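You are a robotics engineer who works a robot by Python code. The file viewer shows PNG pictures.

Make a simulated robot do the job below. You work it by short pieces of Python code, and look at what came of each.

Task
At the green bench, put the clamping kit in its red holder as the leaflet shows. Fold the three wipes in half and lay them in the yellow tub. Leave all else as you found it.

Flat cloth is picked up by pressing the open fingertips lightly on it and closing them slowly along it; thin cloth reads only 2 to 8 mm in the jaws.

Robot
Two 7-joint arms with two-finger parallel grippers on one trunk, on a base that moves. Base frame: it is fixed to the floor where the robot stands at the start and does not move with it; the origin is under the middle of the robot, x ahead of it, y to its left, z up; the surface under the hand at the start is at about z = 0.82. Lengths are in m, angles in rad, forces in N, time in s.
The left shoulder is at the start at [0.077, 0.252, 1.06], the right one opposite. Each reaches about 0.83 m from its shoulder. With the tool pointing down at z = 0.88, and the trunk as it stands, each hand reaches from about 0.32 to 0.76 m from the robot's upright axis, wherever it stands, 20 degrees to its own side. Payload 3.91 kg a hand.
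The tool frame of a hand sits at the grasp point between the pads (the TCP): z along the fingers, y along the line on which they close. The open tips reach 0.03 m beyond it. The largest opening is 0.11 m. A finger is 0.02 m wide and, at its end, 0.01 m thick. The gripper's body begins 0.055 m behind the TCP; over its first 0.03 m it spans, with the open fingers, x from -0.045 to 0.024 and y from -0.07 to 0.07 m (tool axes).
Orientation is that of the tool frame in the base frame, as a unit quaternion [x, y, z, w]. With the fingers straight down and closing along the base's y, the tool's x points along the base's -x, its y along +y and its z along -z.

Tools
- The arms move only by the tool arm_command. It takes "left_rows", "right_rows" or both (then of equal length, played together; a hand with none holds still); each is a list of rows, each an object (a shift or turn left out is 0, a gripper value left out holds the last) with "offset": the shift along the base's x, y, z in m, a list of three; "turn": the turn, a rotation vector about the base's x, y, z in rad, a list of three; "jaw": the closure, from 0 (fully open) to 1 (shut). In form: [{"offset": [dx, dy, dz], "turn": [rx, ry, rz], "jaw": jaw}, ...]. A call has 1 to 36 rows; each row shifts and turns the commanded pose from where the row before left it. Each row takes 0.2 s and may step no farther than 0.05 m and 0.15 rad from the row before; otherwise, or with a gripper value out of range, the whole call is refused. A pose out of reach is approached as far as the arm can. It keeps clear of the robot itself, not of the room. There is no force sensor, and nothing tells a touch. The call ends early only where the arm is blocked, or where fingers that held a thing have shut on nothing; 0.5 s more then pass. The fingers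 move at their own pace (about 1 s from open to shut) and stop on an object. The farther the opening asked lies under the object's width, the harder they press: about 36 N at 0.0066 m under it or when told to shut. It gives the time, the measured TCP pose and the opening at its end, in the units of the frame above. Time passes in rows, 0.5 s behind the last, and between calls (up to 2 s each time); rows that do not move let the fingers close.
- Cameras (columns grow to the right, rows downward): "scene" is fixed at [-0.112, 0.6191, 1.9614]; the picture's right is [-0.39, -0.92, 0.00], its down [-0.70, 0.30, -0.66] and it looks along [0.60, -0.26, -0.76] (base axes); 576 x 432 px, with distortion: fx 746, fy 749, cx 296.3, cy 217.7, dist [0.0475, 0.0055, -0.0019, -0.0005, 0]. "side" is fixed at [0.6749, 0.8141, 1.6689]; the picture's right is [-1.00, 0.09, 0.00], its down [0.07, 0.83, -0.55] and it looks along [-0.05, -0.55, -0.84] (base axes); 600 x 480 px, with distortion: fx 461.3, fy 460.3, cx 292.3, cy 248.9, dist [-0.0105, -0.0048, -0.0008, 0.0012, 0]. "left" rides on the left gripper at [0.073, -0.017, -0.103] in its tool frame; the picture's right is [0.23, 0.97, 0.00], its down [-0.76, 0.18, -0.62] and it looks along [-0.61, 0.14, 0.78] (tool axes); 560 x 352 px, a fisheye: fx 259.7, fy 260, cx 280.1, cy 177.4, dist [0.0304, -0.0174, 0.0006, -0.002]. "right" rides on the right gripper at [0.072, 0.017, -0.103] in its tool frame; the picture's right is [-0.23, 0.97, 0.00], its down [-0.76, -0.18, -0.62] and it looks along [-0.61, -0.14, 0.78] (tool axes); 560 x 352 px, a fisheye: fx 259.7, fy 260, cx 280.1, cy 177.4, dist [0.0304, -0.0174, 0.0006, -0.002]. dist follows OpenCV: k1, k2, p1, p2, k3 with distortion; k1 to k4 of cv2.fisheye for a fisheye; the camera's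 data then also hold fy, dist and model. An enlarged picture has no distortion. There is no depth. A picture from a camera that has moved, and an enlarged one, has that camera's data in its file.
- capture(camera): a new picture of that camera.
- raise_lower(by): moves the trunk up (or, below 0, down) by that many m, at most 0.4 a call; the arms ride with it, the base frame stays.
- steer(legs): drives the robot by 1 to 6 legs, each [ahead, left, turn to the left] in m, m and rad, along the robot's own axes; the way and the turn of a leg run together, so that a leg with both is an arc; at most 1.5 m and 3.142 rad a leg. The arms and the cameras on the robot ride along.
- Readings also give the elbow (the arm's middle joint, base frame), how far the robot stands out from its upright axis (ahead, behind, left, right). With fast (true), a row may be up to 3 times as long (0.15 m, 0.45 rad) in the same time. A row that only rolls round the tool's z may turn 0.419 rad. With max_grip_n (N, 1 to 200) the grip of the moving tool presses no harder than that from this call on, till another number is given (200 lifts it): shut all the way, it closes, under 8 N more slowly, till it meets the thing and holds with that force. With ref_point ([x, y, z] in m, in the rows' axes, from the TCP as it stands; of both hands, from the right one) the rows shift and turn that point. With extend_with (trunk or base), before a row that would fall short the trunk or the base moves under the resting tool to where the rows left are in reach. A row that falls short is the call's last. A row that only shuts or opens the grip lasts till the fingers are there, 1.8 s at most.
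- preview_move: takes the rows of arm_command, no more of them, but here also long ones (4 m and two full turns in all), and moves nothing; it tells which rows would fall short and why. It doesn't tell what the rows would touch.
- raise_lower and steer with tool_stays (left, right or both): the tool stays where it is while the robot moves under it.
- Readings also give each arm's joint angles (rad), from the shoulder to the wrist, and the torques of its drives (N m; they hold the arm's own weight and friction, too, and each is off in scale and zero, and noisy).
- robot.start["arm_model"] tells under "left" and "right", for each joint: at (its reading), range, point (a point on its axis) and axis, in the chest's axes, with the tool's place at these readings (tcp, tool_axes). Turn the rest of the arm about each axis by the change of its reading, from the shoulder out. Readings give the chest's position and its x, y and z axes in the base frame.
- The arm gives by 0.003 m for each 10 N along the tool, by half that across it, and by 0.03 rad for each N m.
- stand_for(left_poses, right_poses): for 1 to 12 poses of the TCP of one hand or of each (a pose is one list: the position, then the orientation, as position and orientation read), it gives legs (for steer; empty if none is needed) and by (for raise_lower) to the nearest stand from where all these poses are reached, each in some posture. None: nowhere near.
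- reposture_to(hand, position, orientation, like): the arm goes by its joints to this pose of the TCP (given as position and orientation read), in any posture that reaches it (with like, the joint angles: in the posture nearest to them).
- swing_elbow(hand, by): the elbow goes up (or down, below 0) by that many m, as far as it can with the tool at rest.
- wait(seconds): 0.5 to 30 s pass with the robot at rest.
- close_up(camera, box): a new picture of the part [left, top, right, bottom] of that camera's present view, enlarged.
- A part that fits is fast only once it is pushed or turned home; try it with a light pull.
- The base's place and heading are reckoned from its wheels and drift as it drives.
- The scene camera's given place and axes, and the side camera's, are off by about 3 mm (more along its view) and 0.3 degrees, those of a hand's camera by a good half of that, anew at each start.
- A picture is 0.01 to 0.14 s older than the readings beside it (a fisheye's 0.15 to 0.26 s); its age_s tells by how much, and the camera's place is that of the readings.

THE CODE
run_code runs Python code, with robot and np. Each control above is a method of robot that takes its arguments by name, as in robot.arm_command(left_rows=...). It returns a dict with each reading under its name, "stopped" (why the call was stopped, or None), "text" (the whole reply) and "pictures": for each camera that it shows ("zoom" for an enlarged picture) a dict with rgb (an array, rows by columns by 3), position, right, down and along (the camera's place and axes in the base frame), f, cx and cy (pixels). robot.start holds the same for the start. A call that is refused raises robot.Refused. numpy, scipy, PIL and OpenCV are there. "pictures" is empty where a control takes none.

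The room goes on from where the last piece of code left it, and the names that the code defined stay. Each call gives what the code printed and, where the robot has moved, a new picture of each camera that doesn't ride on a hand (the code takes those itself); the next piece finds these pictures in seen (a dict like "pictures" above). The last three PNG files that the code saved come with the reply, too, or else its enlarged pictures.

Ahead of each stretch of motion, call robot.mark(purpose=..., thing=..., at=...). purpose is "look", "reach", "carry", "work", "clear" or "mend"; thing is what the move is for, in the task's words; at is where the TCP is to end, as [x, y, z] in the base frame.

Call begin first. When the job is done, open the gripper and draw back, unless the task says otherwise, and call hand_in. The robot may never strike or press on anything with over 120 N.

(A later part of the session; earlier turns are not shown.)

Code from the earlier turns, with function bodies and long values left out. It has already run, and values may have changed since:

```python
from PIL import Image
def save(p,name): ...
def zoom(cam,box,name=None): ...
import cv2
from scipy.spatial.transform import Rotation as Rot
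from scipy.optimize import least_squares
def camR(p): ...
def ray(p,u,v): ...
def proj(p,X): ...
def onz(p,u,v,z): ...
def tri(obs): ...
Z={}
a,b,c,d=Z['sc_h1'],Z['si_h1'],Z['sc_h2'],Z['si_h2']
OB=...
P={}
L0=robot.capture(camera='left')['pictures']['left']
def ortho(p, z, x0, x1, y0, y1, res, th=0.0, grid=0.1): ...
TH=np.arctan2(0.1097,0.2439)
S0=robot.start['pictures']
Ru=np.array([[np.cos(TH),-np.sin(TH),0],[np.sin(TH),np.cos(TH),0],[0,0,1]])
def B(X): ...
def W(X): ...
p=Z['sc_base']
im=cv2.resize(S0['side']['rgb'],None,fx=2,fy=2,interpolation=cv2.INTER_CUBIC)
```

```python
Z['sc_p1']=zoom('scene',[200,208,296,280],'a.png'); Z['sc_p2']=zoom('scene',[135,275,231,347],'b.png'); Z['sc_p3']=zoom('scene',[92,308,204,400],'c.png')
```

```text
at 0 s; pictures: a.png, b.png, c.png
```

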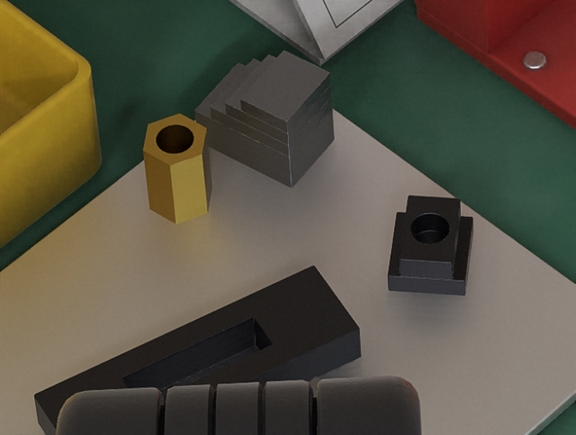

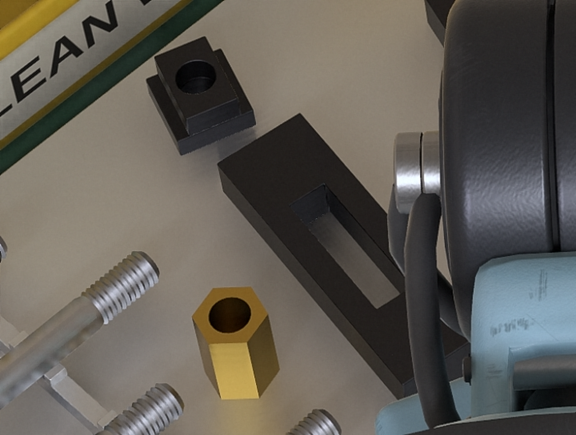

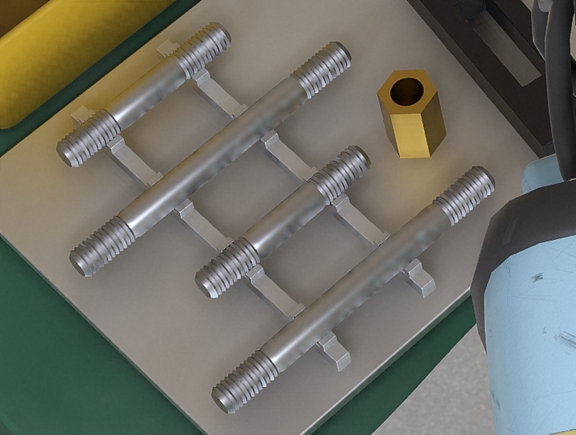

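```python
s1,s2,s3,c1,c2,c3=[Z[k] for k in('si_p1','si_p2','si_p3','sc_p1','sc_p2','sc_p3')]
OB.update({
'nutA':[(c1,174.5,139),(s1,134.5,243.5)],
'nutB':[(c2,230,315),(s2,415.5,257.5)],
'tnA':[(c1,429.5,228),(s1,303.5,84.5)],
'tnB':[(c2,196,76.5),(s2,103.5,246)],
'tnA_a':[(c1,408,196),(s1,281,56)],
'tnA_b':[(c1,460,198),(s1,348.5,81)],
'tnA_c':[(c1,453,263),(s1,325.5,116)],
'tnA_d':[(c1,400,260),(s1,259,89.5)],
'tnB_a':[(c2,154,54),(s2,59,226)],
'tnB_b':[(c2,205,37),(s2,144.5,212)],
'clA_a':[(c1,314.5,266),(s1,301.5,186)],
'clA_b':[(c1,360,327),(s1,386,170)],
'clA_c':[(c1,35,395),(s1,350,446)],
'clA_s1':[(c1,254,318),(s1,337,245)],
'clA_s2':[(c1,272,344),(s1,376,239.5)],
'clB_a':[(c2,218.5,164),(s2,177.5,165)],
'clB_b':[(c2,300.5,113),(s2,469,62)],
'sbA_a':[(c1,285,51),(s1,81,128)],
'sbA_b':[(c1,329,72),(s1,124,100)],
'sbA_c':[(c1,287,121),(s1,164,146)],
'sbA_d':[(c1,241,99),(s1,120,175)],
'sbA_foot':[(c1,291,186),(s1,177,196)],
'orangeFR':[(a,519,347),(b,505,121)],
})
def pert(p,x):
    q=dict(p); R=Rot.from_rotvec(x[3:6]).as_matrix(); q['position']=np.array(p['position'])+x[:3]
    for k in('right','down','along'): q[k]=R@np.array(p[k])
    return q
def isscene(p): return p['position'][2]>1.9
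def triX(o,x): return tri([(pert(p,x[:6] if isscene(p) else x[6:]),u,v) for p,u,v in o])
for k,o in OB.items():
    X,e=tri(o); print(k,B(X),e)
```

```text
h1 [ 0.8613 -0.141   0.8578] [4.66, 4.66]
h3 [ 0.8614 -0.3197  0.8587] [4.52, 4.52]
h4 [ 0.8612 -0.4085  0.8595] [4.5, 4.5]
pL1 [ 0.8062 -0.1468  0.8539] [4.42, 4.42]
pL2 [ 0.8064 -0.181   0.8538] [4.39, 4.39]
pT1 [ 0.7516 -0.1266  0.8531] [4.35, 4.35]
pT2 [ 0.7516 -0.1814  0.8532] [4.4, 4.4]
pR1 [ 0.8063 -0.3686  0.8549] [4.46, 4.46]
pR2 [ 0.8063 -0.4023  0.855 ] [4.36, 4.36]
pN1 [ 0.7517 -0.3694  0.8541] [4.3, 4.3]
pN2 [ 0.7517 -0.4239  0.8546] [4.18, 4.18]
scr1 [ 0.8305 -0.1049  0.8308] [4.69, 4.69]
scr2 [ 0.8302 -0.4454  0.8336] [4.44, 4.44]
railtopFL [ 0.8444 -0.0974  0.856 ] [4.82, 4.82]
railtopBL [ 0.8776 -0.0963  0.8569] [4.39, 4.39]
railtopBR [ 0.8773 -0.4534  0.8591] [4.31, 4.31]
railtopFR [ 0.8442 -0.4533  0.8577] [5.06, 5.06]
baseFL [ 0.7291 -0.0976  0.8275] [4.65, 4.65]
baseFR [ 0.7291 -0.4526  0.8312] [4.22, 4.22]
pk1BL [ 0.7886 -0.235   0.8394] [4.17, 4.17]
pk1BR [ 0.7884 -0.2608  0.8397] [4.55, 4.55]
pk1FR [ 0.7488 -0.2606  0.8403] [4.17, 4.17]
pk1FL [ 0.7487 -0.2343  0.84  ] [4.19, 4.19]
pk2BL [ 0.7883 -0.2897  0.8404] [4.31, 4.31]
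pk2BR [ 0.7881 -0.3158  0.8404] [4.59, 4.59]
pk2FR [ 0.7486 -0.316   0.8404] [4.34, 4.34]
pk2FL [ 0.7487 -0.2898  0.8405] [4.07, 4.07]
nutA [0.8772 0.0143 0.8555] [4.84, 4.84]
nutB [0.7912 0.2308 0.8528] [4.44, 4.44]
tnA [ 0.7987 -0.0222  0.8426] [4.69, 4.69]
tnB [0.8716 0.1767 0.8398] [4.59, 4.59]
tnA_a [ 0.8039 -0.0212  0.8606] [8.5, 8.5]
tnA_b [ 0.7871 -0.0167  0.8599] [4.93, 4.93]
tnA_c [ 0.7936 -0.0237  0.8219] [0.47, 0.47]
tnA_d [ 0.8104 -0.0272  0.8249] [14.5, 14.5]
tnB_a [0.882  0.1761 0.8509] [12.02, 12.02]
tnB_b [0.859  0.1814 0.8727] [1.33, 1.33]
clA_a [0.8165 0.0124 0.8395] [4.52, 4.52]
clA_b [0.7883 0.0206 0.8397] [4.11, 4.11]
clA_c [0.8446 0.1071 0.8383] [4.69, 4.69]
clA_s1 [0.816  0.0395 0.8393] [5.06, 5.06]
clA_s2 [0.8036 0.044  0.8404] [4.53, 4.53]
clB_a [0.8408 0.1814 0.8469] [18.15, 18.15]
clB_b [0.7687 0.2134 0.9518] [0.33, 0.33]
sbA_a [ 0.8754 -0.0339  0.8592] [4.44, 4.44]
sbA_b [ 0.8582 -0.0369  0.8595] [4.34, 4.34]
sbA_c [ 0.8537 -0.0134  0.8592] [4.61, 4.61]
sbA_d [ 0.8712 -0.01    0.8592] [4.79, 4.79]
sbA_foot [ 0.854  -0.0131  0.8256] [4.31, 4.31]
orangeFR [ 0.707  -0.1709  0.8219] [4.33, 4.33]
at 0 s; pictures: none, as the robot has not moved
```

```python
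for k in ['tnA_a','tnA_b','tnA_c','tnA_d','tnB_a','tnB_b','clB_a','clB_b']: OB.pop(k)
groups=[['h1','h3','h4'],['pL1','pL2','pT1','pT2','pR1','pR2','pN1','pN2'],['nutA','nutB'],['tnA','tnB'],['scr1','scr2']]
def res(x):
    r=[];Xs={}
    for k,o in OB.items():
        oo=[(pert(p,x[:6] if isscene(p) else x[6:]),u,v) for p,u,v in o]
        X,e=tri(oo); Xs[k]=X
        (o1,d1),(o2,d2)=[ray(*t) for t in oo]; n=np.cross(d1,d2); n/=np.linalg.norm(n)
        r.append((o1-o2)@n/0.0004)
    for g in groups:
        zz=np.array([Xs[k][2] for k in g]); r+=list((zz-zz.mean())/0.0003)
    r.append((Xs['orangeFR'][2]-0.8215)/0.003)
    sg=np.array([.003]*3+[.0052]*3)
    return np.r_[r,x[:6]/sg,x[6:]/sg]
sol=least_squares(res,np.zeros(12),x_scale=.003); xc=sol.x; print(xc, np.abs(sol.fun).max())
def fix(p): return pert(p,xc[:6] if isscene(p) else xc[6:])
for k,o in OB.items():
    P[k],e=triX(o,xc); print(k,B(P[k]),e)
```

```text
[ 0.0003 -0.0017 -0.     -0.0015 -0.0015 -0.0036 -0.0003  0.0017 -0.0006 -0.0003  0.0037 -0.0005] 3.073701729823824
h1 [ 0.8587 -0.1438  0.8571] [0.06, 0.06]
h3 [ 0.8587 -0.324   0.8568] [0.0, 0.0]
h4 [ 0.8585 -0.4136  0.857 ] [0.01, 0.01]
pL1 [ 0.8034 -0.1493  0.8535] [0.05, 0.05]
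pL2 [ 0.8036 -0.1837  0.8532] [0.07, 0.07]
pT1 [ 0.7488 -0.1287  0.8532] [0.01, 0.01]
pT2 [ 0.7487 -0.1839  0.8529] [0.07, 0.07]
pR1 [ 0.8034 -0.3729  0.8531] [0.07, 0.07]
pR2 [ 0.8033 -0.4069  0.853 ] [0.02, 0.02]
pN1 [ 0.7486 -0.3733  0.8527] [0.04, 0.04]
pN2 [ 0.7485 -0.4283  0.8528] [0.07, 0.07]
scr1 [ 0.8278 -0.1071  0.8308] [0.1, 0.1]
scr2 [ 0.8272 -0.4504  0.8312] [0.04, 0.04]
railtopFL [ 0.8417 -0.0998  0.8557] [0.25, 0.25]
railtopBL [ 0.875  -0.0988  0.8565] [0.26, 0.26]
railtopBR [ 0.8747 -0.4591  0.8562] [0.21, 0.21]
railtopFR [ 0.8414 -0.4588  0.8551] [0.61, 0.61]
baseFL [ 0.7262 -0.0993  0.8281] [0.29, 0.29]
baseFR [ 0.7257 -0.4569  0.8296] [0.03, 0.03]
pk1BL [ 0.7857 -0.2379  0.8387] [0.27, 0.27]
pk1BR [ 0.7854 -0.264   0.8388] [0.12, 0.12]
pk1FR [ 0.7457 -0.2636  0.8396] [0.15, 0.15]
pk1FL [ 0.7457 -0.237   0.8394] [0.15, 0.15]
pk2BL [ 0.7853 -0.2931  0.8393] [0.11, 0.11]
pk2BR [ 0.7851 -0.3194  0.839 ] [0.18, 0.18]
pk2FR [ 0.7455 -0.3194  0.8394] [0.03, 0.03]
pk2FL [ 0.7456 -0.2929  0.8396] [0.25, 0.25]
nutA [0.8746 0.0124 0.8561] [0.17, 0.17]
nutB [0.7888 0.2299 0.8558] [0.0, 0.0]
tnA [ 0.796  -0.0238  0.8434] [0.19, 0.19]
tnB [0.869  0.1756 0.8424] [0.07, 0.07]
clA_a [0.8138 0.0108 0.8405] [0.04, 0.04]
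clA_b [0.7856 0.0192 0.841 ] [0.38, 0.38]
clA_c [0.842  0.1058 0.8402] [0.07, 0.07]
clA_s1 [0.8133 0.038  0.8405] [0.5, 0.5]
clA_s2 [0.801  0.0426 0.8417] [0.0, 0.0]
sbA_a [ 0.8728 -0.036   0.8593] [0.21, 0.21]
sbA_b [ 0.8556 -0.0389  0.8598] [0.27, 0.27]
sbA_c [ 0.851  -0.0153  0.8596] [0.0, 0.0]
sbA_d [ 0.8686 -0.012   0.8596] [0.15, 0.15]
sbA_foot [ 0.8513 -0.0148  0.8264] [0.36, 0.36]
orangeFR [ 0.7039 -0.1729  0.8221] [0.04, 0.04]
at 0 s; pictures: none, as the robot has not moved
```

```python
def orth2(p,z,uc,vc,half,res=0.0002,gam=1.0,grid=0.01):
    im=ortho(p,z,uc-half,uc+half,vc-half,vc+half,res,TH,grid=None)
    im=(255*(im/255.)**gam).astype(np.uint8)
    if grid:
        ov=im.copy()
        for g in np.arange(np.ceil((uc-half)/grid)*grid,uc+half,grid):
            r=int(round((uc+half-g)/res)); cv2.line(ov,(0,r),(im.shape[1],r),(0,255,255),1); cv2.putText(im,'%.2f'%g,(2,r-2),0,.35,(255,255,0),1)
        for g in np.arange(np.ceil((vc-half)/grid)*grid,vc+half,grid):
            r=int(round((vc+half-g)/res)); cv2.line(ov,(r,0),(r,im.shape[0]),(0,255,255),1); cv2.putText(im,'%.2f'%g,(r+2,10),0,.35,(255,255,0),1)
        im=cv2.addWeighted(ov,.2,im,.8,0)
    return im
F={k:fix(v) for k,v in Z.items()}
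a_=[orth2(F['si_p1'],0.843,0.796,-0.024,0.03,0.00015,0.5),orth2(F['si_p2'],0.843,0.869,0.176,0.03,0.00015,0.5),orth2(F['si_p1'],0.856,0.875,0.012,0.03,0.00015,0.7)]
b_=[orth2(F['si_p1'],0.8595,0.87,-0.025,0.03,0.00015,0.7),orth2(F['si_p1'],0.8595,0.76,0.07,0.03,0.00015,0.7),orth2(F['si_p2'],0.856,0.789,0.23,0.03,0.00015,0.7)]
Image.fromarray(np.vstack([np.hstack([i[:400,:400] for i in a_]),np.hstack([i[:400,:400] for i in b_])])).save('a.png')
Image.fromarray(np.hstack([orth2(F['si_p1'],0.841,0.815,0.06,0.06,0.0002,0.5)[:600,:600],orth2(F['si_p2'],0.841,0.79,0.18,0.06,0.0002,0.5)[:600,:600]])).save('b.png')
Z['si_p4']=zoom('side',[258,345,378,445]); F['si_p4']=fix(Z['si_p4'])
Image.fromarray(np.hstack([orth2(F['si_p4'],0.84,0.81,0.29,0.09,0.0003,1)[:600,:600],orth2(F['sc_p3'],0.84,0.81,0.29,0.09,0.0003,1)[:600,:600]])).save('c.png')
```

```text
at 0 s; pictures: a.png, b.png, c.png
```

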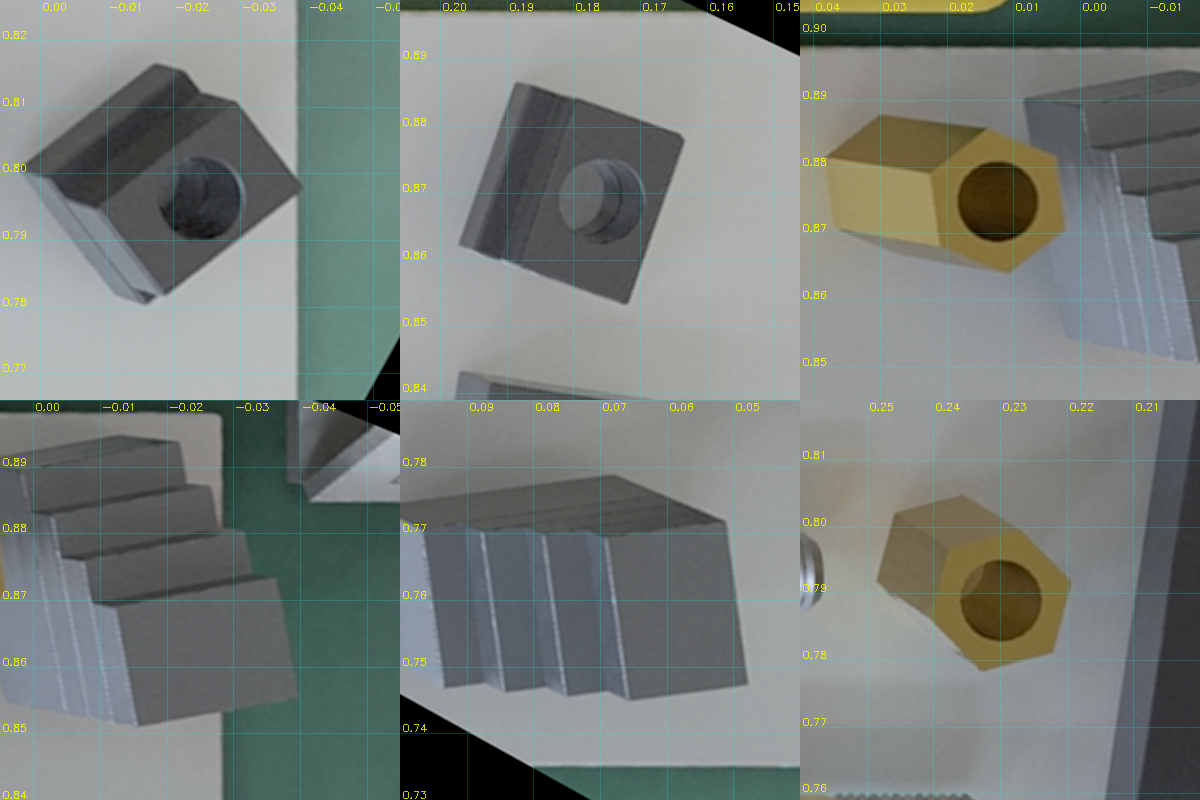

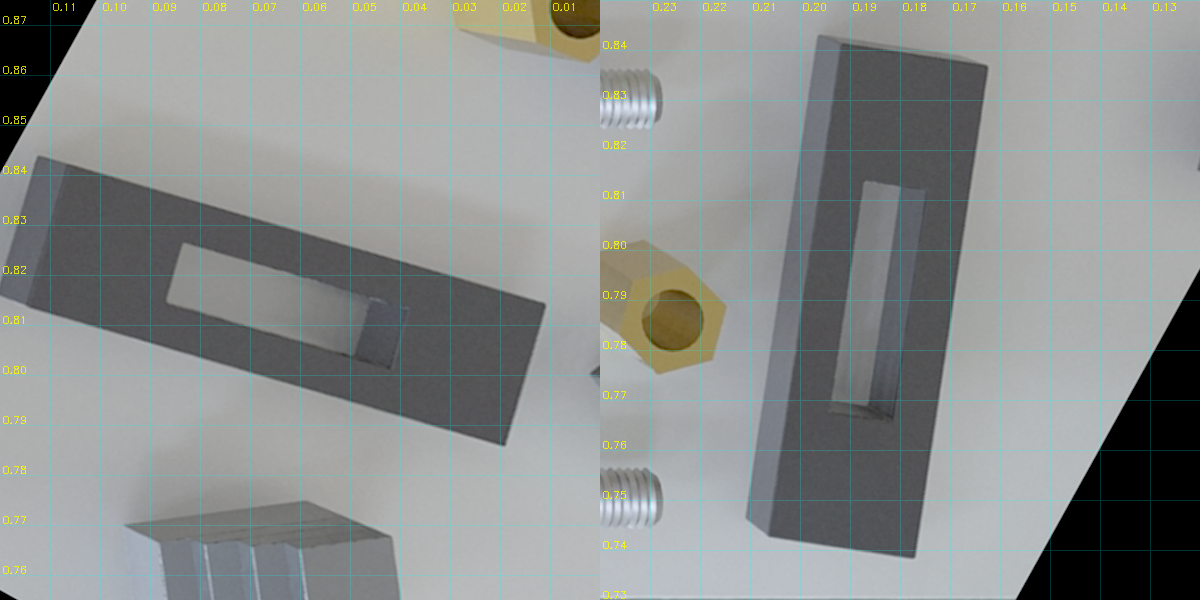

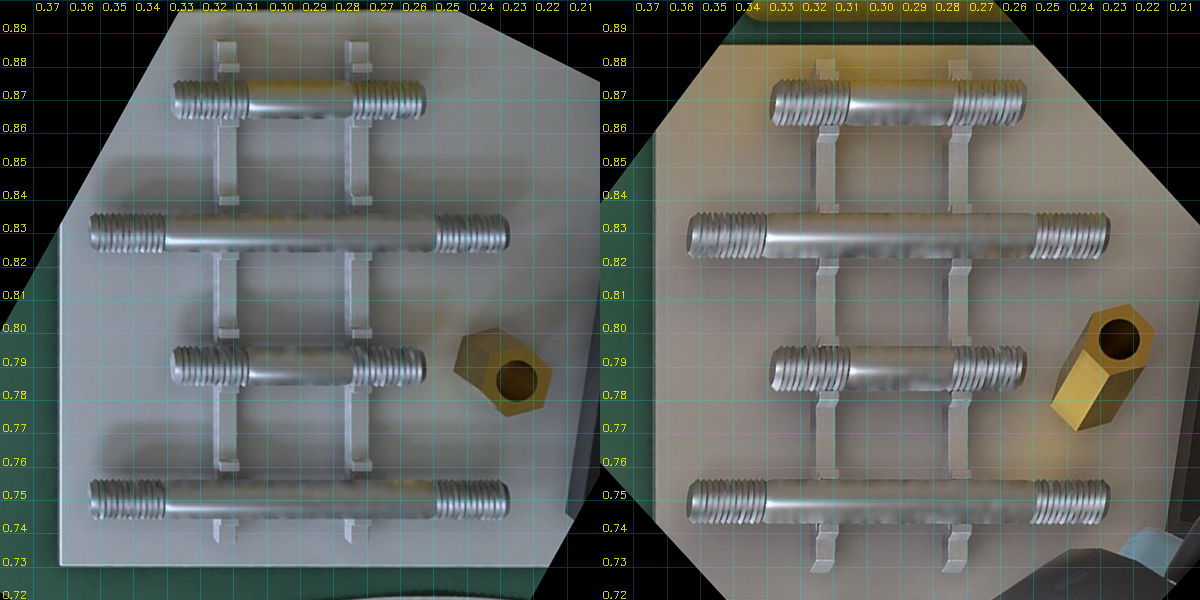

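```python
Z['si_rh']=zoom('side',[300,0,420,120],'a.png'); Z['sc_rh']=zoom('scene',[440,120,576,250],'b.png'); Z['si_lh']=zoom('side',[440,215,550,325],'c.png')
```

```text
at 0 s; pictures: a.png, b.png, c.png
```

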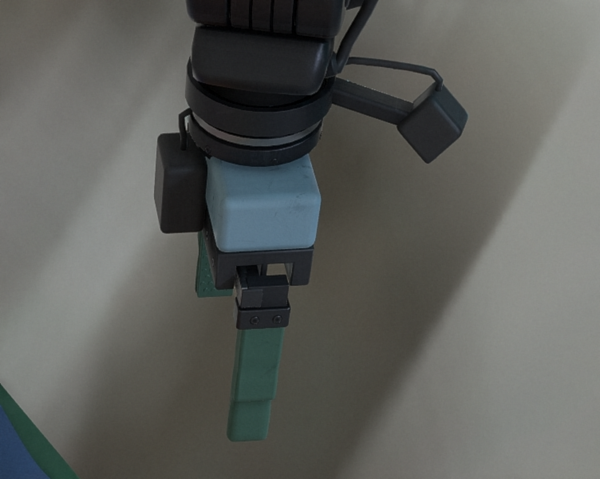

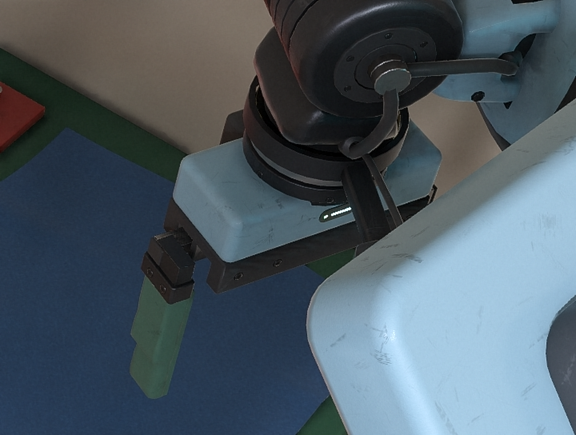

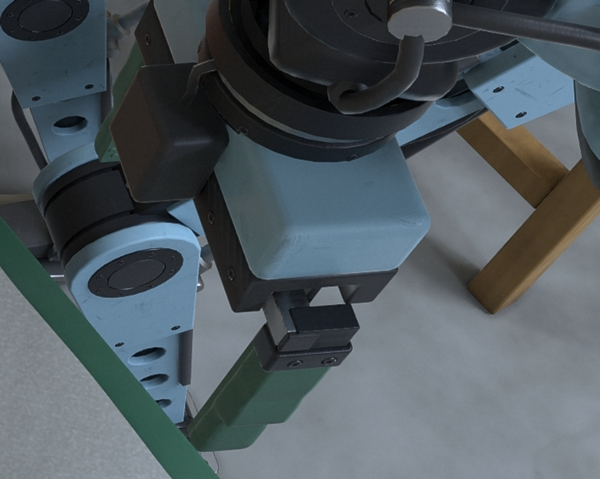

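```python
Z['si_tub']=zoom('side',[90,285,300,480],'a.png'); Z['sc_tub']=zoom('scene',[15,165,235,345],'b.png')
```

```text
at 0 s; pictures: a.png, b.png
```

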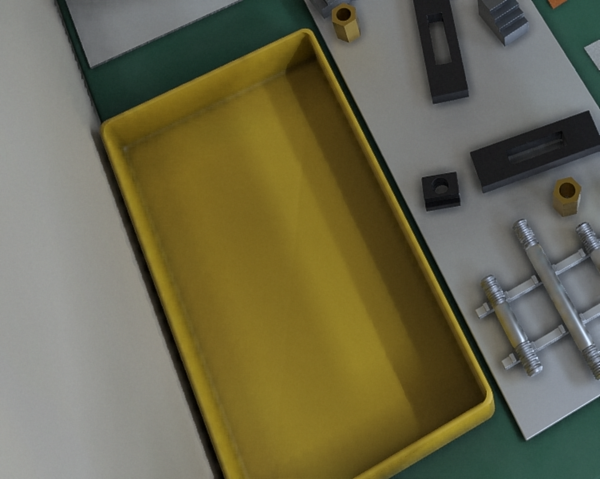

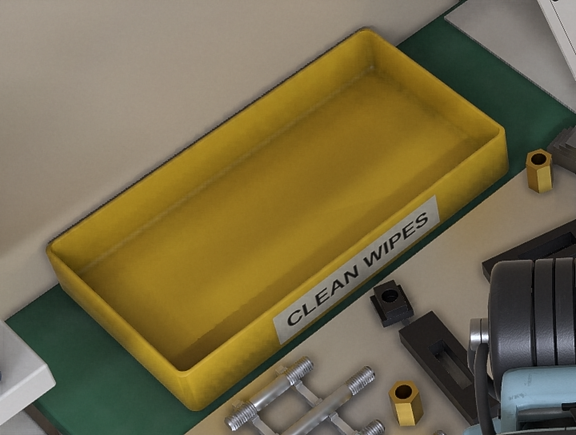

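```python
F={k:fix(v) for k,v in Z.items()}; FS={k:fix(v) for k,v in S0.items()}
for n,o in dict(tubFR=[(F['si_tub'],309,31),(F['sc_tub'],503,130)],tubBR=[(F['si_tub'],102,125),(F['sc_tub'],363,30)],tubFL=[(F['si_tub'],490,400),(F['sc_tub'],183,375)],
   leafTL=[(FS['side'],79,230),(FS['scene'],192,81)],leafBL=[(FS['side'],196,272),(FS['scene'],254,218)],leafTR=[(FS['side'],25,81),(FS['scene'],339,-6)]).items():
    X,e=tri(o); print(n,B(X),e)
print('tub floor corners',B(onz(F['si_tub'],125,148,0.825)),B(onz(F['sc_tub'],376,70,0.825)),B(onz(F['sc_tub'],80,277,0.825)))
AM=robot.start['arm_model']
class Arm:
    def __init__(s,h):
        m=AM[h]; s.q0=np.array(m['at']); s.rg=np.array(m['range']); s.p=np.array(m['point']); s.a=np.array(m['axis']); s.a/=np.linalg.norm(s.a,axis=1)[:,None]
        s.t=np.array(m['tcp']); U,_,V=np.linalg.svd(np.array(m['tool_axes']).T); s.R=U@V; s.h=h
    def fk(s,q,full=False):
        R=np.eye(3);t=np.zeros(3);pts=[];axs=[]
        for i in range(7):
            pts.append(R@s.p[i]+t); axs.append(R@s.a[i])
            Ri=Rot.from_rotvec(s.a[i]*(q[i]-s.q0[i])).as_matrix()
            t=t+R@(s.p[i]-Ri@s.p[i]); R=R@Ri
        if full: return R@s.t+t,R@s.R,np.array(pts),np.array(axs)
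        return R@s.t+t,R@s.R
    def ik(s,pos,R,q,it=100,null=None):
        q=np.array(q,float)
        for k in range(it):
            p,Rr,pts,axs=s.fk(q,True)
            e=np.r_[pos-p,0.3*Rot.from_matrix(R@Rr.T).as_rotvec()]
            if np.linalg.norm(e)<1e-4: break
            J=np.vstack([np.cross(axs,p-pts).T,0.3*axs.T])
            n=np.linalg.norm(e); 
            if n>0.05: e=e*0.05/n
            dq=J.T@np.linalg.solve(J@J.T+1e-4*np.eye(6),e)
            q=np.clip(q+dq,s.rg[:,0]+.02,s.rg[:,1]-.02)
        p,Rr=s.fk(q)
        return q,np.linalg.norm(np.r_[pos-p,0.3*Rot.from_matrix(R@Rr.T).as_rotvec()])
ARM={h:Arm(h) for h in('left','right')}
def chest(st): return np.array(st['chest position']),np.array(st['chest axes']).T
cp,cR=chest(robot.start)
for h in ARM:
    p,R,pts,axs=ARM[h].fk(robot.start[h+'_joint angles'],True); print(cR@p+cp,(pts@cR.T+cp))
# tool orientation helper in the bench frame: yaw about z (0: camera on near side), tilt>0: fingers point away from the camera side
R_DOWN=np.diag([-1.,1,-1])
def Rb(yaw=0,tilt=0,roll=0):
    return Rot.from_euler('z',yaw,degrees=True).as_matrix()@Rot.from_euler('y',-tilt,degrees=True).as_matrix()@Rot.from_euler('x',roll,degrees=True).as_matrix()@R_DOWN
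def pose7(pb,Rbn): return list(W(pb))+list(Rot.from_matrix(Ru@Rbn).as_quat())
print(Rb(0,60),Rb(-90,-30))
poses=[pose7([0.87,0.279,0.86],Rb(-90,-30)),pose7([0.84,-0.414,0.9],Rb(-10,60)),pose7([0.7486,-0.428,0.865],Rb(-60)),pose7([0.875,0.012,0.87],Rb(8))]
print(robot.stand_for(right_poses=poses)['text'])
print(robot.preview_move(right_rows=[{'offset':[0.1,0.1,-0.1]}]))
```

```text
tubFR [0.9063 0.0205 0.8721] [1.16, 1.16]
tubBR [1.0737 0.0212 0.8725] [1.2, 1.2]
tubFL [0.9079 0.3322 0.8691] [0.75, 0.75]
leafTL [ 1.0356 -0.0674  1.0804] [3.38, 3.38]
leafBL [ 0.8835 -0.0633  0.8236] [0.67, 0.67]
leafTR [ 1.0325 -0.4859  1.0755] [4.17, 4.17]
tub floor corners [1.0712 0.0209 0.825 ] [1.0687 0.0205 0.825 ] [1.0705 0.3194 0.825 ]
[0.3712 0.481  1.0531] [[0.0773 0.1821 1.0598]
 [0.0773 0.2521 1.0598]
 [0.0682 0.3439 1.0981]
 [0.076  0.5576 1.1952]
 [0.1756 0.5509 1.2197]
 [0.3715 0.4822 1.2431]
 [0.3714 0.4819 1.1881]]
[0.5005 0.     1.0547] [[ 0.0773 -0.1819  1.0598]
 [ 0.0773 -0.2519  1.0598]
 [ 0.1672 -0.2694  1.0996]
 [ 0.3818 -0.2807  1.1944]
 [ 0.4375 -0.1976  1.2183]
 [ 0.5008 -0.0004  1.2448]
 [ 0.5008 -0.0003  1.1898]]
[[-0.5    0.     0.866]
 [ 0.     1.     0.   ]
 [-0.866  0.    -0.5  ]] [[-0.     1.    -0.   ]
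 [ 0.866  0.     0.5  ]
 [ 0.5    0.    -0.866]]
legs: [[0.225, 0.15, 0.0], [0.0, 0.0, 1.047]]
by: 0.0
{'stopped': None, 'text': "right hand would fall short: row 1 (row 1: the arm would meet the robot's body; short by 0.035 m and 0.0 rad; no clear posture reaches the last pose from here; it does with the base 0.1 m ahead and 0.0 to the left; it does with the tool turned by [0.192, -0.192, 0.0] rad about the base axes; with extend_with the robot looks for a place from which the rows are in reach)", 'right hand would fall short': "row 1 (row 1: the arm would meet the robot's body; short by 0.035 m and 0.0 rad; no clear posture reaches the last pose from here; it does with the base 0.1 m ahead and 0.0 to the left; it does with the tool turned by [0.192, -0.192, 0.0] rad about the base axes; with extend_with the robot looks for a place from which the rows are in reach)", 'pictures': {}}
at 0 s; pictures: scene, side
```

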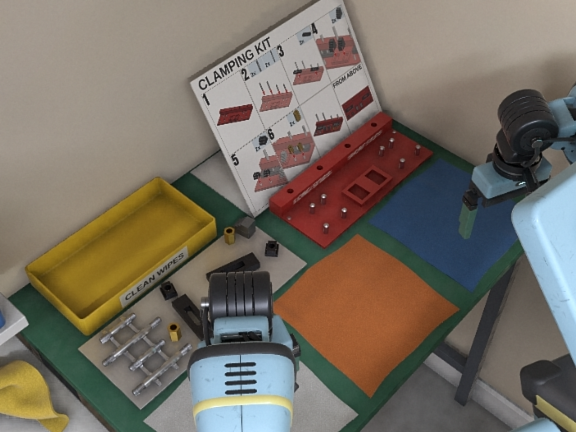

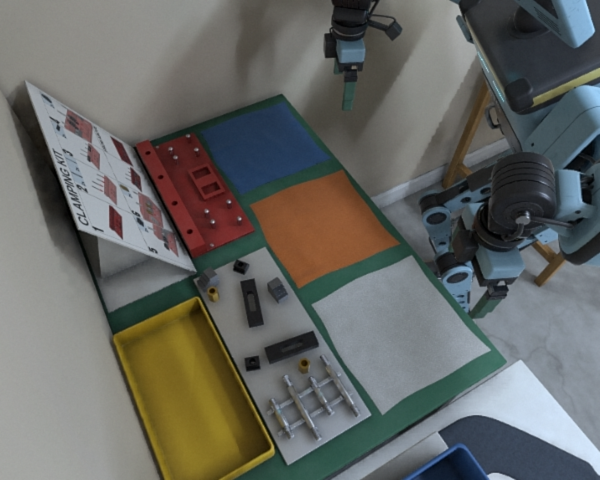

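```python
X,e=tri([(F['si_left'],249,334),(F['sc_tub'],56,384)]); print('shelf corner',B(X),e)
for z in (0.8,0.9,1.0,1.1): print(z,B(onz(F['si_left'],249,334,z)),B(onz(F['sc_tub'],56,384,z)),B(onz(F['si_left'],428,180,z)),B(onz(F['si_left'],298,360,z)))
print(B(onz(L0,423,163,0.8)),B(onz(L0,423,163,0.9)))
r=robot.close_up(camera='left',box=[340,0,560,300]); save(r['pictures']['zoom'],'a.png')
zoom('scene',[0,270,130,432],'b.png')
zoom('side',[440,0,600,128],'c.png')
```

```text
shelf corner [0.7603 0.4507 1.1471] [0.29, 0.29]
0.8 [0.634  0.4392 0.8   ] [1.0199 0.3837 0.8   ] [0.4049 0.4137 0.8   ] [0.6115 0.4752 0.8   ]
0.9 [0.6703 0.4425 0.9   ] [0.9451 0.4031 0.9   ] [0.4677 0.4198 0.9   ] [0.6504 0.4743 0.9   ]
1.0 [0.7067 0.4457 1.    ] [0.8703 0.4225 1.    ] [0.5304 0.426  1.    ] [0.6894 0.4734 1.    ]
1.1 [0.7431 0.4489 1.1   ] [0.7955 0.4419 1.1   ] [0.5932 0.4322 1.1   ] [0.7284 0.4725 1.1   ]
[0.755  0.5095 0.8   ] [0.6731 0.4508 0.9   ]
at 0 s; pictures: a.png, b.png, c.png
```

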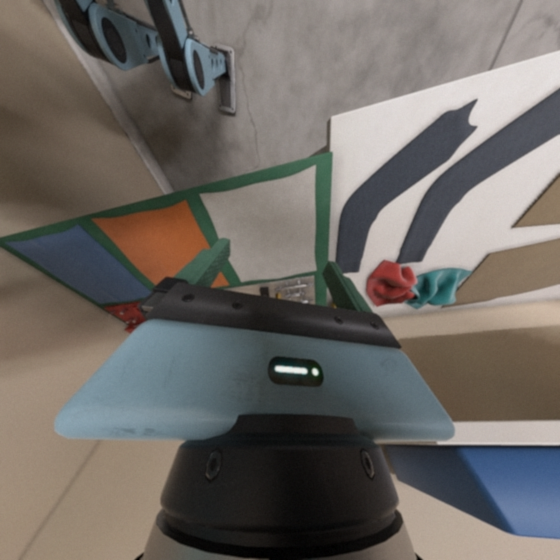

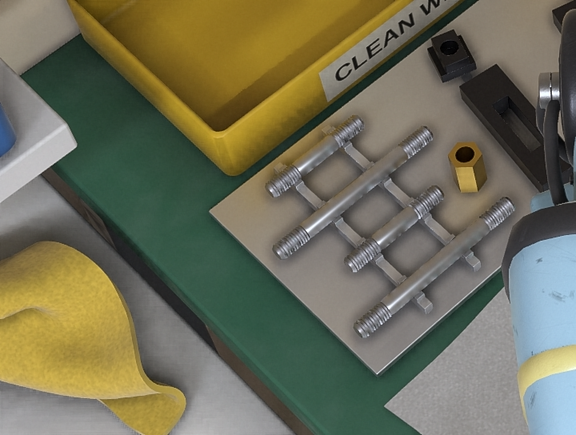

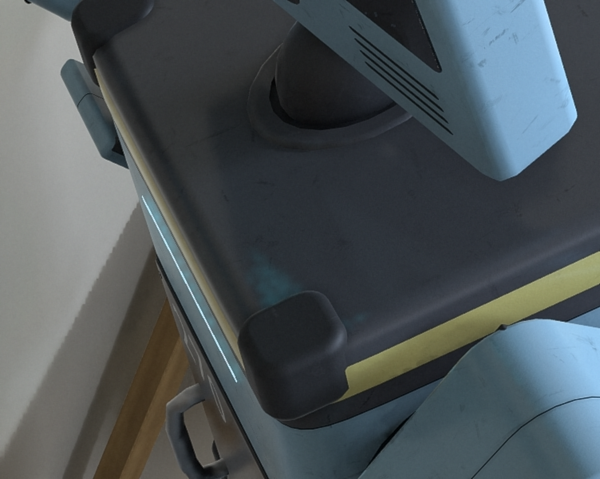

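```python
import time
AL=38
SEQ=[('L1pick',[0.75,0.276,0.86],Rb(-90,-AL)),('h1',[0.84,-0.144,0.94],Rb(0,90-AL)),('S2pick',[0.87,0.276,0.86],Rb(-90,-AL)),('h4',[0.84,-0.40,0.9],Rb(-30,90-AL)),
('clA',[0.814,0.063,0.86],Rb(-16,15)),('clL',[0.80,-0.166,0.865],Rb(0,15)),('clB',[0.79,0.184,0.86],Rb(-8)),('clR',[0.803,-0.39,0.865],Rb(-90)),
('sbA',[0.862,-0.025,0.87],Rb(-170)),('pk',[0.77,-0.25,0.875],Rb(0)),('sbB',[0.7585,0.058,0.87],Rb(-82.5)),('tB',[0.869,0.176,0.86],Rb(-19)),('T',[0.7486,-0.129,0.865],Rb(-90)),('tA',[0.796,-0.024,0.86],Rb(37)),('nB',[0.789,0.23,0.87],Rb(-15)),('N2',[0.7486,-0.428,0.875],Rb(-75))]
CP0=cp.copy(); CR0=cR.copy()
def chest_at(u,v,hd):
    Rz=Rot.from_euler('z',hd,degrees=True).as_matrix(); return np.array([u,v,0])+Rz@CP0,Rz@CR0
def tryseq(u,v,hd,seq=SEQ,h='right',verbose=True):
    c,Rc=chest_at(u,v,hd); A=ARM[h]; q=A.q0.copy(); p0,R0=A.fk(q)
    for n,pb,Rn in seq:
        p1=Rc.T@(np.array(pb)-c); R1=Rc.T@Rn
        rv=Rot.from_matrix(R1@R0.T).as_rotvec()
        for t in np.linspace(0,1,8)[1:]:
            q,e=A.ik(p0+(p1-p0)*t,Rot.from_rotvec(rv*t).as_matrix()@R0,q)
        p0,R0=p1,R1
        pts=A.fk(q,True)[2]@Rc.T+c
        if verbose: print('%7s'%n,np.round(q,2),'err %.4f'%e,'elbow',np.round(pts[3],2),'d %.2f'%np.linalg.norm(pts[5]-pts[1]))
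for s in [(0.242,0.131,20),(0.26,0.10,30)]:
    print(s); tryseq(*s)
print(robot.stand_for(right_poses=[pose7(p,R) for n,p,R in SEQ if n not in('clL','pk','T','tA')])['text'])
```

```text
(0.242, 0.131, 20)
 L1pick [ 2.26  0.62 -1.87  1.88 -1.58  0.66  0.05] err 0.0000 elbow [ 0.73 -0.14  1.09] d 0.43
     h1 [ 2.85  1.71 -2.24  2.37 -2.42  1.22 -1.98] err 0.0000 elbow [ 0.51 -0.39  1.03] d 0.30
 S2pick [ 2.21  0.53 -1.85  1.4  -1.13  0.75 -0.55] err 0.0000 elbow [ 0.73 -0.11  1.07] d 0.53
     h4 [ 2.76  2.05 -2.07  2.   -2.51  1.16 -2.18] err 0.0000 elbow [ 0.41 -0.4   0.97] d 0.40
    clA [ 2.56  0.8  -2.15  2.   -1.68  1.26 -1.34] err 0.0000 elbow [ 0.7  -0.21  1.15] d 0.40
    clL [ 2.81  1.61 -2.26  2.14 -1.81  1.4  -2.23] err 0.0000 elbow [ 0.53 -0.39  1.05] d 0.36
    clB [ 2.48  0.48 -2.07  1.69 -1.29  1.21 -1.57] err 0.0000 elbow [ 0.72 -0.1   1.15] d 0.47
    clR [ 2.95  1.78 -2.21  1.51 -1.73  1.72 -1.45] err 0.0001 elbow [ 0.5  -0.4   1.01] d 0.51
    sbA [ 2.68  0.92 -2.34  1.72 -1.28  1.23  0.79] err 0.0000 elbow [ 0.67 -0.25  1.16] d 0.46
     pk [ 2.94  1.76 -2.25  1.96 -1.65  1.73 -2.55] err 0.0000 elbow [ 0.5  -0.4   1.02] d 0.41
    sbB [ 2.7   0.82 -2.27  2.05 -1.35  1.17 -0.3 ] err 0.0000 elbow [ 0.68 -0.22  1.17] d 0.38
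     tB [ 2.41  0.44 -2.06  1.37 -1.24  1.27 -1.64] err 0.0000 elbow [ 0.73 -0.09  1.13] d 0.53
      T [ 2.9   1.49 -2.38  2.17 -1.55  1.5  -0.56] err 0.0000 elbow [ 0.56 -0.37  1.08] d 0.35
     tA [ 2.68  1.05 -2.29  1.99 -1.42  1.26 -2.62] err 0.0000 elbow [ 0.65 -0.28  1.14] d 0.40
     nB [ 2.53  0.32 -2.13  1.57 -1.16  1.17 -1.47] err 0.0000 elbow [ 0.72 -0.05  1.17] d 0.50
     N2 [ 2.94  1.95 -2.02  1.58 -1.85  1.88 -1.83] err 0.0001 elbow [ 0.45 -0.4   0.98] d 0.49
(0.26, 0.1, 30)
 L1pick [ 2.27  0.79 -1.89  2.05 -1.79  0.69  0.31] err 0.0000 elbow [ 0.78 -0.14  1.08] d 0.38
     h1 [ 2.76  2.03 -2.04  2.49 -2.43  1.39 -2.08] err 0.0269 elbow [ 0.53 -0.39  0.98] d 0.26
 S2pick [ 2.29  0.74 -1.95  1.63 -1.27  0.65 -0.32] err 0.0000 elbow [ 0.78 -0.13  1.09] d 0.48
     h4 [ 2.62  2.36 -1.85  2.15 -2.51  1.2  -2.24] err 0.0000 elbow [ 0.42 -0.39  0.95] d 0.36
    clA [ 2.59  1.01 -2.17  2.18 -1.74  1.36 -1.19] err 0.0000 elbow [ 0.75 -0.22  1.13] d 0.35
    clL [ 2.8   1.96 -2.11  2.32 -1.9   1.63 -2.23] err 0.0000 elbow [ 0.55 -0.39  0.98] d 0.31
    clB [ 2.55  0.65 -2.14  1.87 -1.33  1.19 -1.39] err 0.0001 elbow [ 0.77 -0.1   1.16] d 0.43
    clR [ 2.9   2.12 -1.89  1.7  -1.92  1.95 -1.48] err 0.0000 elbow [ 0.51 -0.39  0.95] d 0.47
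    sbA [ 2.82  1.21 -2.4   1.94 -1.42  1.33  0.96] err 0.0000 elbow [ 0.71 -0.28  1.13] d 0.41
     pk [ 2.86  2.1  -1.98  2.14 -1.74  1.95 -2.53] err 0.0000 elbow [ 0.52 -0.39  0.96] d 0.36
    sbB [ 2.78  1.03 -2.33  2.23 -1.43  1.23 -0.12] err 0.0000 elbow [ 0.73 -0.23  1.16] d 0.34
     tB [ 2.5   0.65 -2.14  1.6  -1.28  1.23 -1.46] err 0.0000 elbow [ 0.78 -0.1   1.14] d 0.49
      T [ 2.95  1.87 -2.26  2.36 -1.66  1.79 -0.49] err 0.0001 elbow [ 0.58 -0.38  0.99] d 0.30
     tA [ 2.85  1.32 -2.4   2.19 -1.51  1.37 -2.47] err 0.0000 elbow [ 0.69 -0.31  1.11] d 0.35
     nB [ 2.6   0.48 -2.2   1.75 -1.21  1.13 -1.3 ] err 0.0000 elbow [ 0.76 -0.05  1.18] d 0.46
     N2 [ 2.74  2.24 -1.7   1.75 -1.89  1.98 -1.85] err 0.0000 elbow [ 0.46 -0.4   0.95] d 0.46
legs: [[0.15, 0.15, 0.0], [0.0, 0.0, 1.047]]
by: -0.1
at 0 s; pictures: scene, side
```

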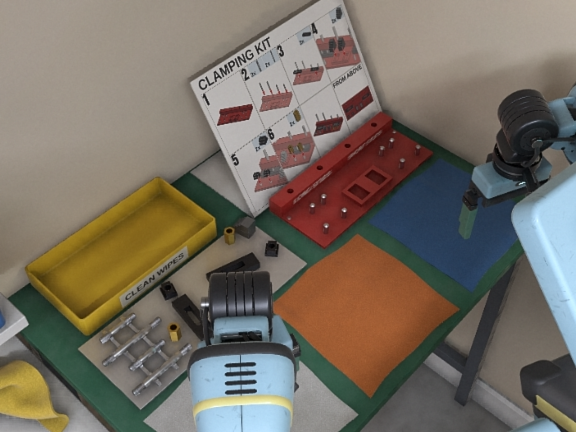

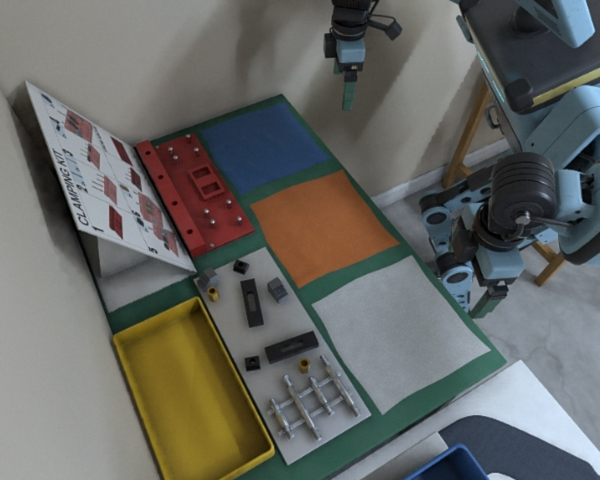

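```python
for s in [(0.18,0.15,20),(0.19,0.17,14)]:
    print(s); tryseq(*s)
```

```text
(0.18, 0.15, 20)
 L1pick [ 2.2   0.65 -1.81  1.7  -1.37  0.72 -0.28] err 0.0000 elbow [ 0.67 -0.13  1.07] d 0.47
     h1 [ 2.69  1.59 -2.13  2.14 -2.37  1.06 -2.03] err 0.0000 elbow [ 0.48 -0.37  1.06] d 0.36
 S2pick [ 2.13  0.48 -1.74  1.1  -1.04  0.9  -0.8 ] err 0.0000 elbow [ 0.67 -0.07  1.05] d 0.58
     h4 [ 2.66  1.84 -2.09  1.74 -2.44  1.01 -2.11] err 0.0000 elbow [ 0.41 -0.38  1.02] d 0.46
    clA [ 2.46  0.83 -2.06  1.78 -1.68  1.28 -1.56] err 0.0000 elbow [ 0.64 -0.19  1.12] d 0.45
    clL [ 2.62  1.48 -2.12  1.88 -1.73  1.3  -2.37] err 0.0000 elbow [ 0.5  -0.35  1.07] d 0.43
    clB [ 2.38  0.51 -1.99  1.48 -1.32  1.31 -1.76] err 0.0000 elbow [ 0.67 -0.09  1.12] d 0.51
    clR [ 2.67  1.51 -2.17  1.15 -1.52  1.52 -1.59] err 0.0000 elbow [ 0.5  -0.35  1.07] d 0.57
    sbA [ 2.51  0.89 -2.16  1.42 -1.29  1.33  0.6 ] err 0.0000 elbow [ 0.63 -0.21  1.13] d 0.52
     pk [ 2.68  1.56 -2.1   1.69 -1.57  1.58 -2.67] err 0.0000 elbow [ 0.48 -0.36  1.06] d 0.47
    sbB [ 2.53  0.88 -2.09  1.84 -1.38  1.31 -0.49] err 0.0000 elbow [ 0.63 -0.21  1.13] d 0.44
     tB [ 2.3   0.42 -1.94  1.08 -1.29  1.38 -1.85] err 0.0001 elbow [ 0.67 -0.06  1.1 ] d 0.58
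      T [ 2.64  1.4  -2.14  1.92 -1.52  1.47 -0.73] err 0.0000 elbow [ 0.52 -0.34  1.08] d 0.42
     tA [ 2.49  1.05 -2.08  1.74 -1.43  1.35 -2.81] err 0.0000 elbow [ 0.6  -0.26  1.11] d 0.46
     nB [ 2.4   0.37 -2.    1.36 -1.25  1.31 -1.64] err 0.0000 elbow [ 0.66 -0.04  1.13] d 0.54
     N2 [ 2.85  1.72 -2.13  1.27 -1.71  1.69 -1.91] err 0.0000 elbow [ 0.45 -0.38  1.03] d 0.55
(0.19, 0.17, 14)
 L1pick [ 2.19  0.55 -1.8   1.65 -1.33  0.73 -0.34] err 0.0000 elbow [ 0.65 -0.13  1.07] d 0.48
     h1 [ 2.69  1.45 -2.17  2.09 -2.35  0.98 -1.99] err 0.0000 elbow [ 0.47 -0.36  1.08] d 0.37
 S2pick [ 2.12  0.36 -1.71  1.03 -1.02  0.94 -0.85] err 0.0001 elbow [ 0.66 -0.06  1.05] d 0.59
     h4 [ 2.67  1.67 -2.18  1.68 -2.41  0.94 -2.05] err 0.0000 elbow [ 0.41 -0.38  1.04] d 0.47
    clA [ 2.44  0.72 -2.05  1.73 -1.65  1.25 -1.6 ] err 0.0000 elbow [ 0.63 -0.19  1.13] d 0.46
    clL [ 2.58  1.33 -2.13  1.83 -1.68  1.23 -2.4 ] err 0.0000 elbow [ 0.5  -0.34  1.09] d 0.44
    clB [ 2.37  0.41 -1.97  1.43 -1.31  1.31 -1.81] err 0.0000 elbow [ 0.65 -0.08  1.12] d 0.52
    clR [ 2.57  1.33 -2.19  1.06 -1.39  1.45 -1.64] err 0.0000 elbow [ 0.5  -0.34  1.09] d 0.58
    sbA [ 2.49  0.76 -2.16  1.35 -1.24  1.3   0.54] err 0.0000 elbow [ 0.62 -0.2   1.13] d 0.54
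     pk [ 2.62  1.41 -2.11  1.62 -1.5   1.51 -2.71] err 0.0000 elbow [ 0.48 -0.35  1.08] d 0.48
    sbB [ 2.51  0.77 -2.07  1.79 -1.36  1.29 -0.53] err 0.0000 elbow [ 0.61 -0.2   1.14] d 0.45
     tB [ 2.28  0.29 -1.91  1.   -1.29  1.39 -1.91] err 0.0001 elbow [ 0.66 -0.04  1.1 ] d 0.59
      T [ 2.6   1.26 -2.14  1.87 -1.48  1.41 -0.77] err 0.0000 elbow [ 0.52 -0.33  1.1 ] d 0.43
     tA [ 2.45  0.93 -2.03  1.68 -1.41  1.35 -2.85] err 0.0000 elbow [ 0.59 -0.25  1.11] d 0.47
     nB [ 2.38  0.27 -1.97  1.31 -1.25  1.32 -1.68] err 0.0000 elbow [ 0.65 -0.04  1.13] d 0.54
     N2 [ 2.76  1.53 -2.21  1.19 -1.54  1.56 -1.93] err 0.0000 elbow [ 0.45 -0.37  1.07] d 0.56
at 0 s; pictures: none, as the robot has not moved
```

```python
ST=dict(robot.start)
def upd(r):
    for k,v in r.items():
        if k not in('pictures','text'): ST[k]=v
    if r.get('stopped'): print('STOPPED:',r['stopped'])
    return r
def tcp(h): return B(ST[h+'_position']),Ru.T@Rot.from_quat(ST[h+'_orientation']).as_matrix()
def ang(R):
    M=R@R_DOWN; e=Rot.from_matrix(M).as_euler('ZYX',degrees=True); return np.round([e[0],-e[1],e[2]],1)
def show(h='right'):
    p,R=tcp(h); print(h,'t=%.1f'%ST['t'],'tcp',p,'yaw/tilt/roll',ang(R),'open',ST[h+'_opening'],'elbow',np.round(B(ST[h+'_elbow']),2),'q',np.round(ST[h+'_joint angles'],2))
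def basepose():
    x,y,hd=ST['robot x, y, heading']; b=B([x,y,0]); return b[0],b[1],np.degrees(hd-TH)
def leg_to(u,v,hd):
    x,y,h0=ST['robot x, y, heading']; t=W([u,v,0])[:2]-[x,y]; th=np.radians(hd)+TH-h0
    c,s=np.cos(h0),np.sin(h0); d=np.array([[c,s],[-s,c]])@t
    if abs(th)>1e-4:
        V=np.array([[np.sin(th),-(1-np.cos(th))],[1-np.cos(th),np.sin(th)]])/th; d=np.linalg.solve(V,d)
    return [float(d[0]),float(d[1]),float(th)]
leg=leg_to(0.195,0.155,19); print(leg)
robot.mark(purpose='reach',thing='long stud',at=list(W([0.668,0.318,1.055])))
r=upd(robot.steer(legs=[leg])); print(r['text']); print(basepose()); show('right'); show('left')
```

```text
[0.19345638806506082, 0.16736613435375158, 0.7592789403249073]
t: 2.5
left_position: [0.0568, 0.8226, 1.0536]
left_orientation: [-0.368, 0.93, -0.003, 0.0]
left_opening: 0.1099
left_joint angles: [0.798, 1.976, 0.033, 1.923, 2.047, -1.682, 0.34]
left_joint torques: [4.23, 13.34, 5.61, -2.44, -0.08, -0.01, -0.08]
left_elbow: [-0.211, 0.6781, 1.195]
right_position: [0.4803, 0.5604, 1.056]
right_orientation: [-0.364, 0.931, 0.002, -0.001]
right_opening: 0.1099
right_joint angles: [2.553, 0.176, -1.578, 1.412, -1.171, 1.698, -1.873]
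right_joint torques: [16.77, 2.04, 7.66, -1.58, -0.05, -0.1, -0.03]
right_elbow: [0.585, 0.275, 1.195]
trunk travel left (down, up): [-0.323, 0.192]
robot x, y, heading: [0.117, 0.2185, 0.754]
stands out: [0.54, 0.31, 0.63, 0.34]
chest position: [0.1592, 0.2594, 1.0706]
chest axes: [[0.6158, 0.5781, -0.5354], [-0.6842, 0.7293, 0.0007], [0.3908, 0.3659, 0.8446]]
(np.float64(0.19633113013238887), np.float64(0.15127900495752541), np.float64(18.984017896646808))
right t=2.5 tcp [0.6679 0.3141 1.056 ] yaw/tilt/roll [18.5 -0.   0.3] open 0.1099 elbow [0.65 0.01 1.2 ] q [ 2.55  0.18 -1.58  1.41 -1.17  1.7  -1.87]
left t=2.5 tcp [0.3892 0.7269 1.0536] yaw/tilt/roll [19.  -0.1 -0.3] open 0.1099 elbow [0.09 0.7  1.2 ] q [ 0.8   1.98  0.03  1.92  2.05 -1.68  0.34]
at 2 s; pictures: scene, side
```

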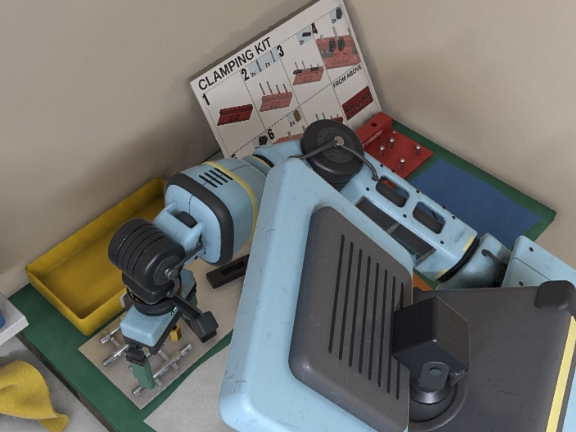

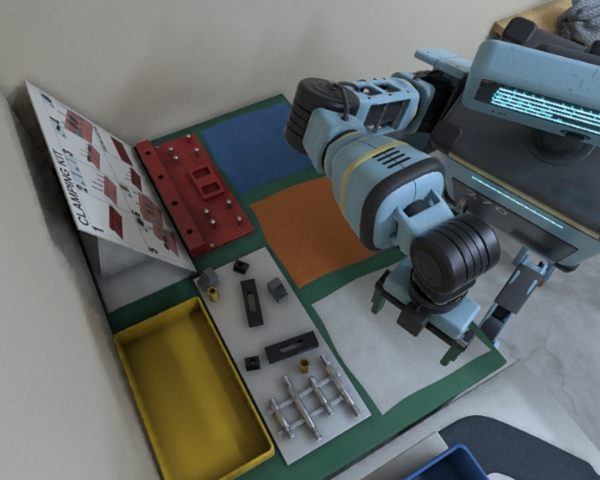

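```python
def cap(cam): return robot.capture(camera=cam)['pictures'][cam]
R1=cap('right')
pt,Rt=np.array(ST['right_position']),Rot.from_quat(ST['right_orientation']).as_matrix()
print(Rt.T@(R1['position']-pt), (camR(R1)@Rt))
def tool2w(h,X): return np.array(X)@Rot.from_quat(ST[h+'_orientation']).as_matrix().T+np.array(ST[h+'_position'])
def draw(im,p,pts,col=(0,255,0),closed=False,sc=1):
    uv=proj(p,pts)*sc+(sc-1)/2
    cv2.polylines(im,[np.round(uv*16).astype(np.int32)],closed,col,1,cv2.LINE_AA,4)
def box_edges(x0,x1,y0,y1,z0,z1):
    c=np.array([[x,y,z] for x in(x0,x1) for y in (y0,y1) for z in (z0,z1)])
    return [c[[i,j]] for i in range(8) for j in range(i+1,8) if bin(i^j).count('1')==1]
def fingers(o): return box_edges(-.01,.01,o/2,o/2+.01,-.0,.03)+box_edges(-.01,.01,-o/2-.01,-o/2,-.0,.03)
fz=[zoom('right',[135,115,235,200]),zoom('right',[355,85,455,170])]
print({k:v for k,v in fz[0].items() if k!='rgb'},fz[0]['rgb'].shape)
ims=[]
for p in fz:
    im=(255*(p['rgb']/255.)**0.7).astype(np.uint8)
    for e in fingers(ST['right_opening']): draw(im,p,tool2w('right',e),(255,255,0))
    ims.append(im)
Image.fromarray(np.hstack(ims)).save('a.png'); Image.fromarray(R1['rgb']).resize((1120,704),Image.LANCZOS).save('b.png')
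```

```text
[ 0.0719  0.0177 -0.1023] [[-0.2264  0.974   0.001 ]
 [-0.7615 -0.1764 -0.6236]
 [-0.6073 -0.142   0.7817]]
{'position': array([0.4158, 0.5243, 1.1584]), 'right': array([-0.4943,  0.8693,  0.0032]), 'down': array([0.6813, 0.385 , 0.6225]), 'along': array([ 0.54  ,  0.3099, -0.7826]), 'f': 1226.2, 'cx': 775.3, 'cy': 387.0, 'age_s': 0.19} (560, 560, 3)
at 2 s; pictures: a.png, b.png
```

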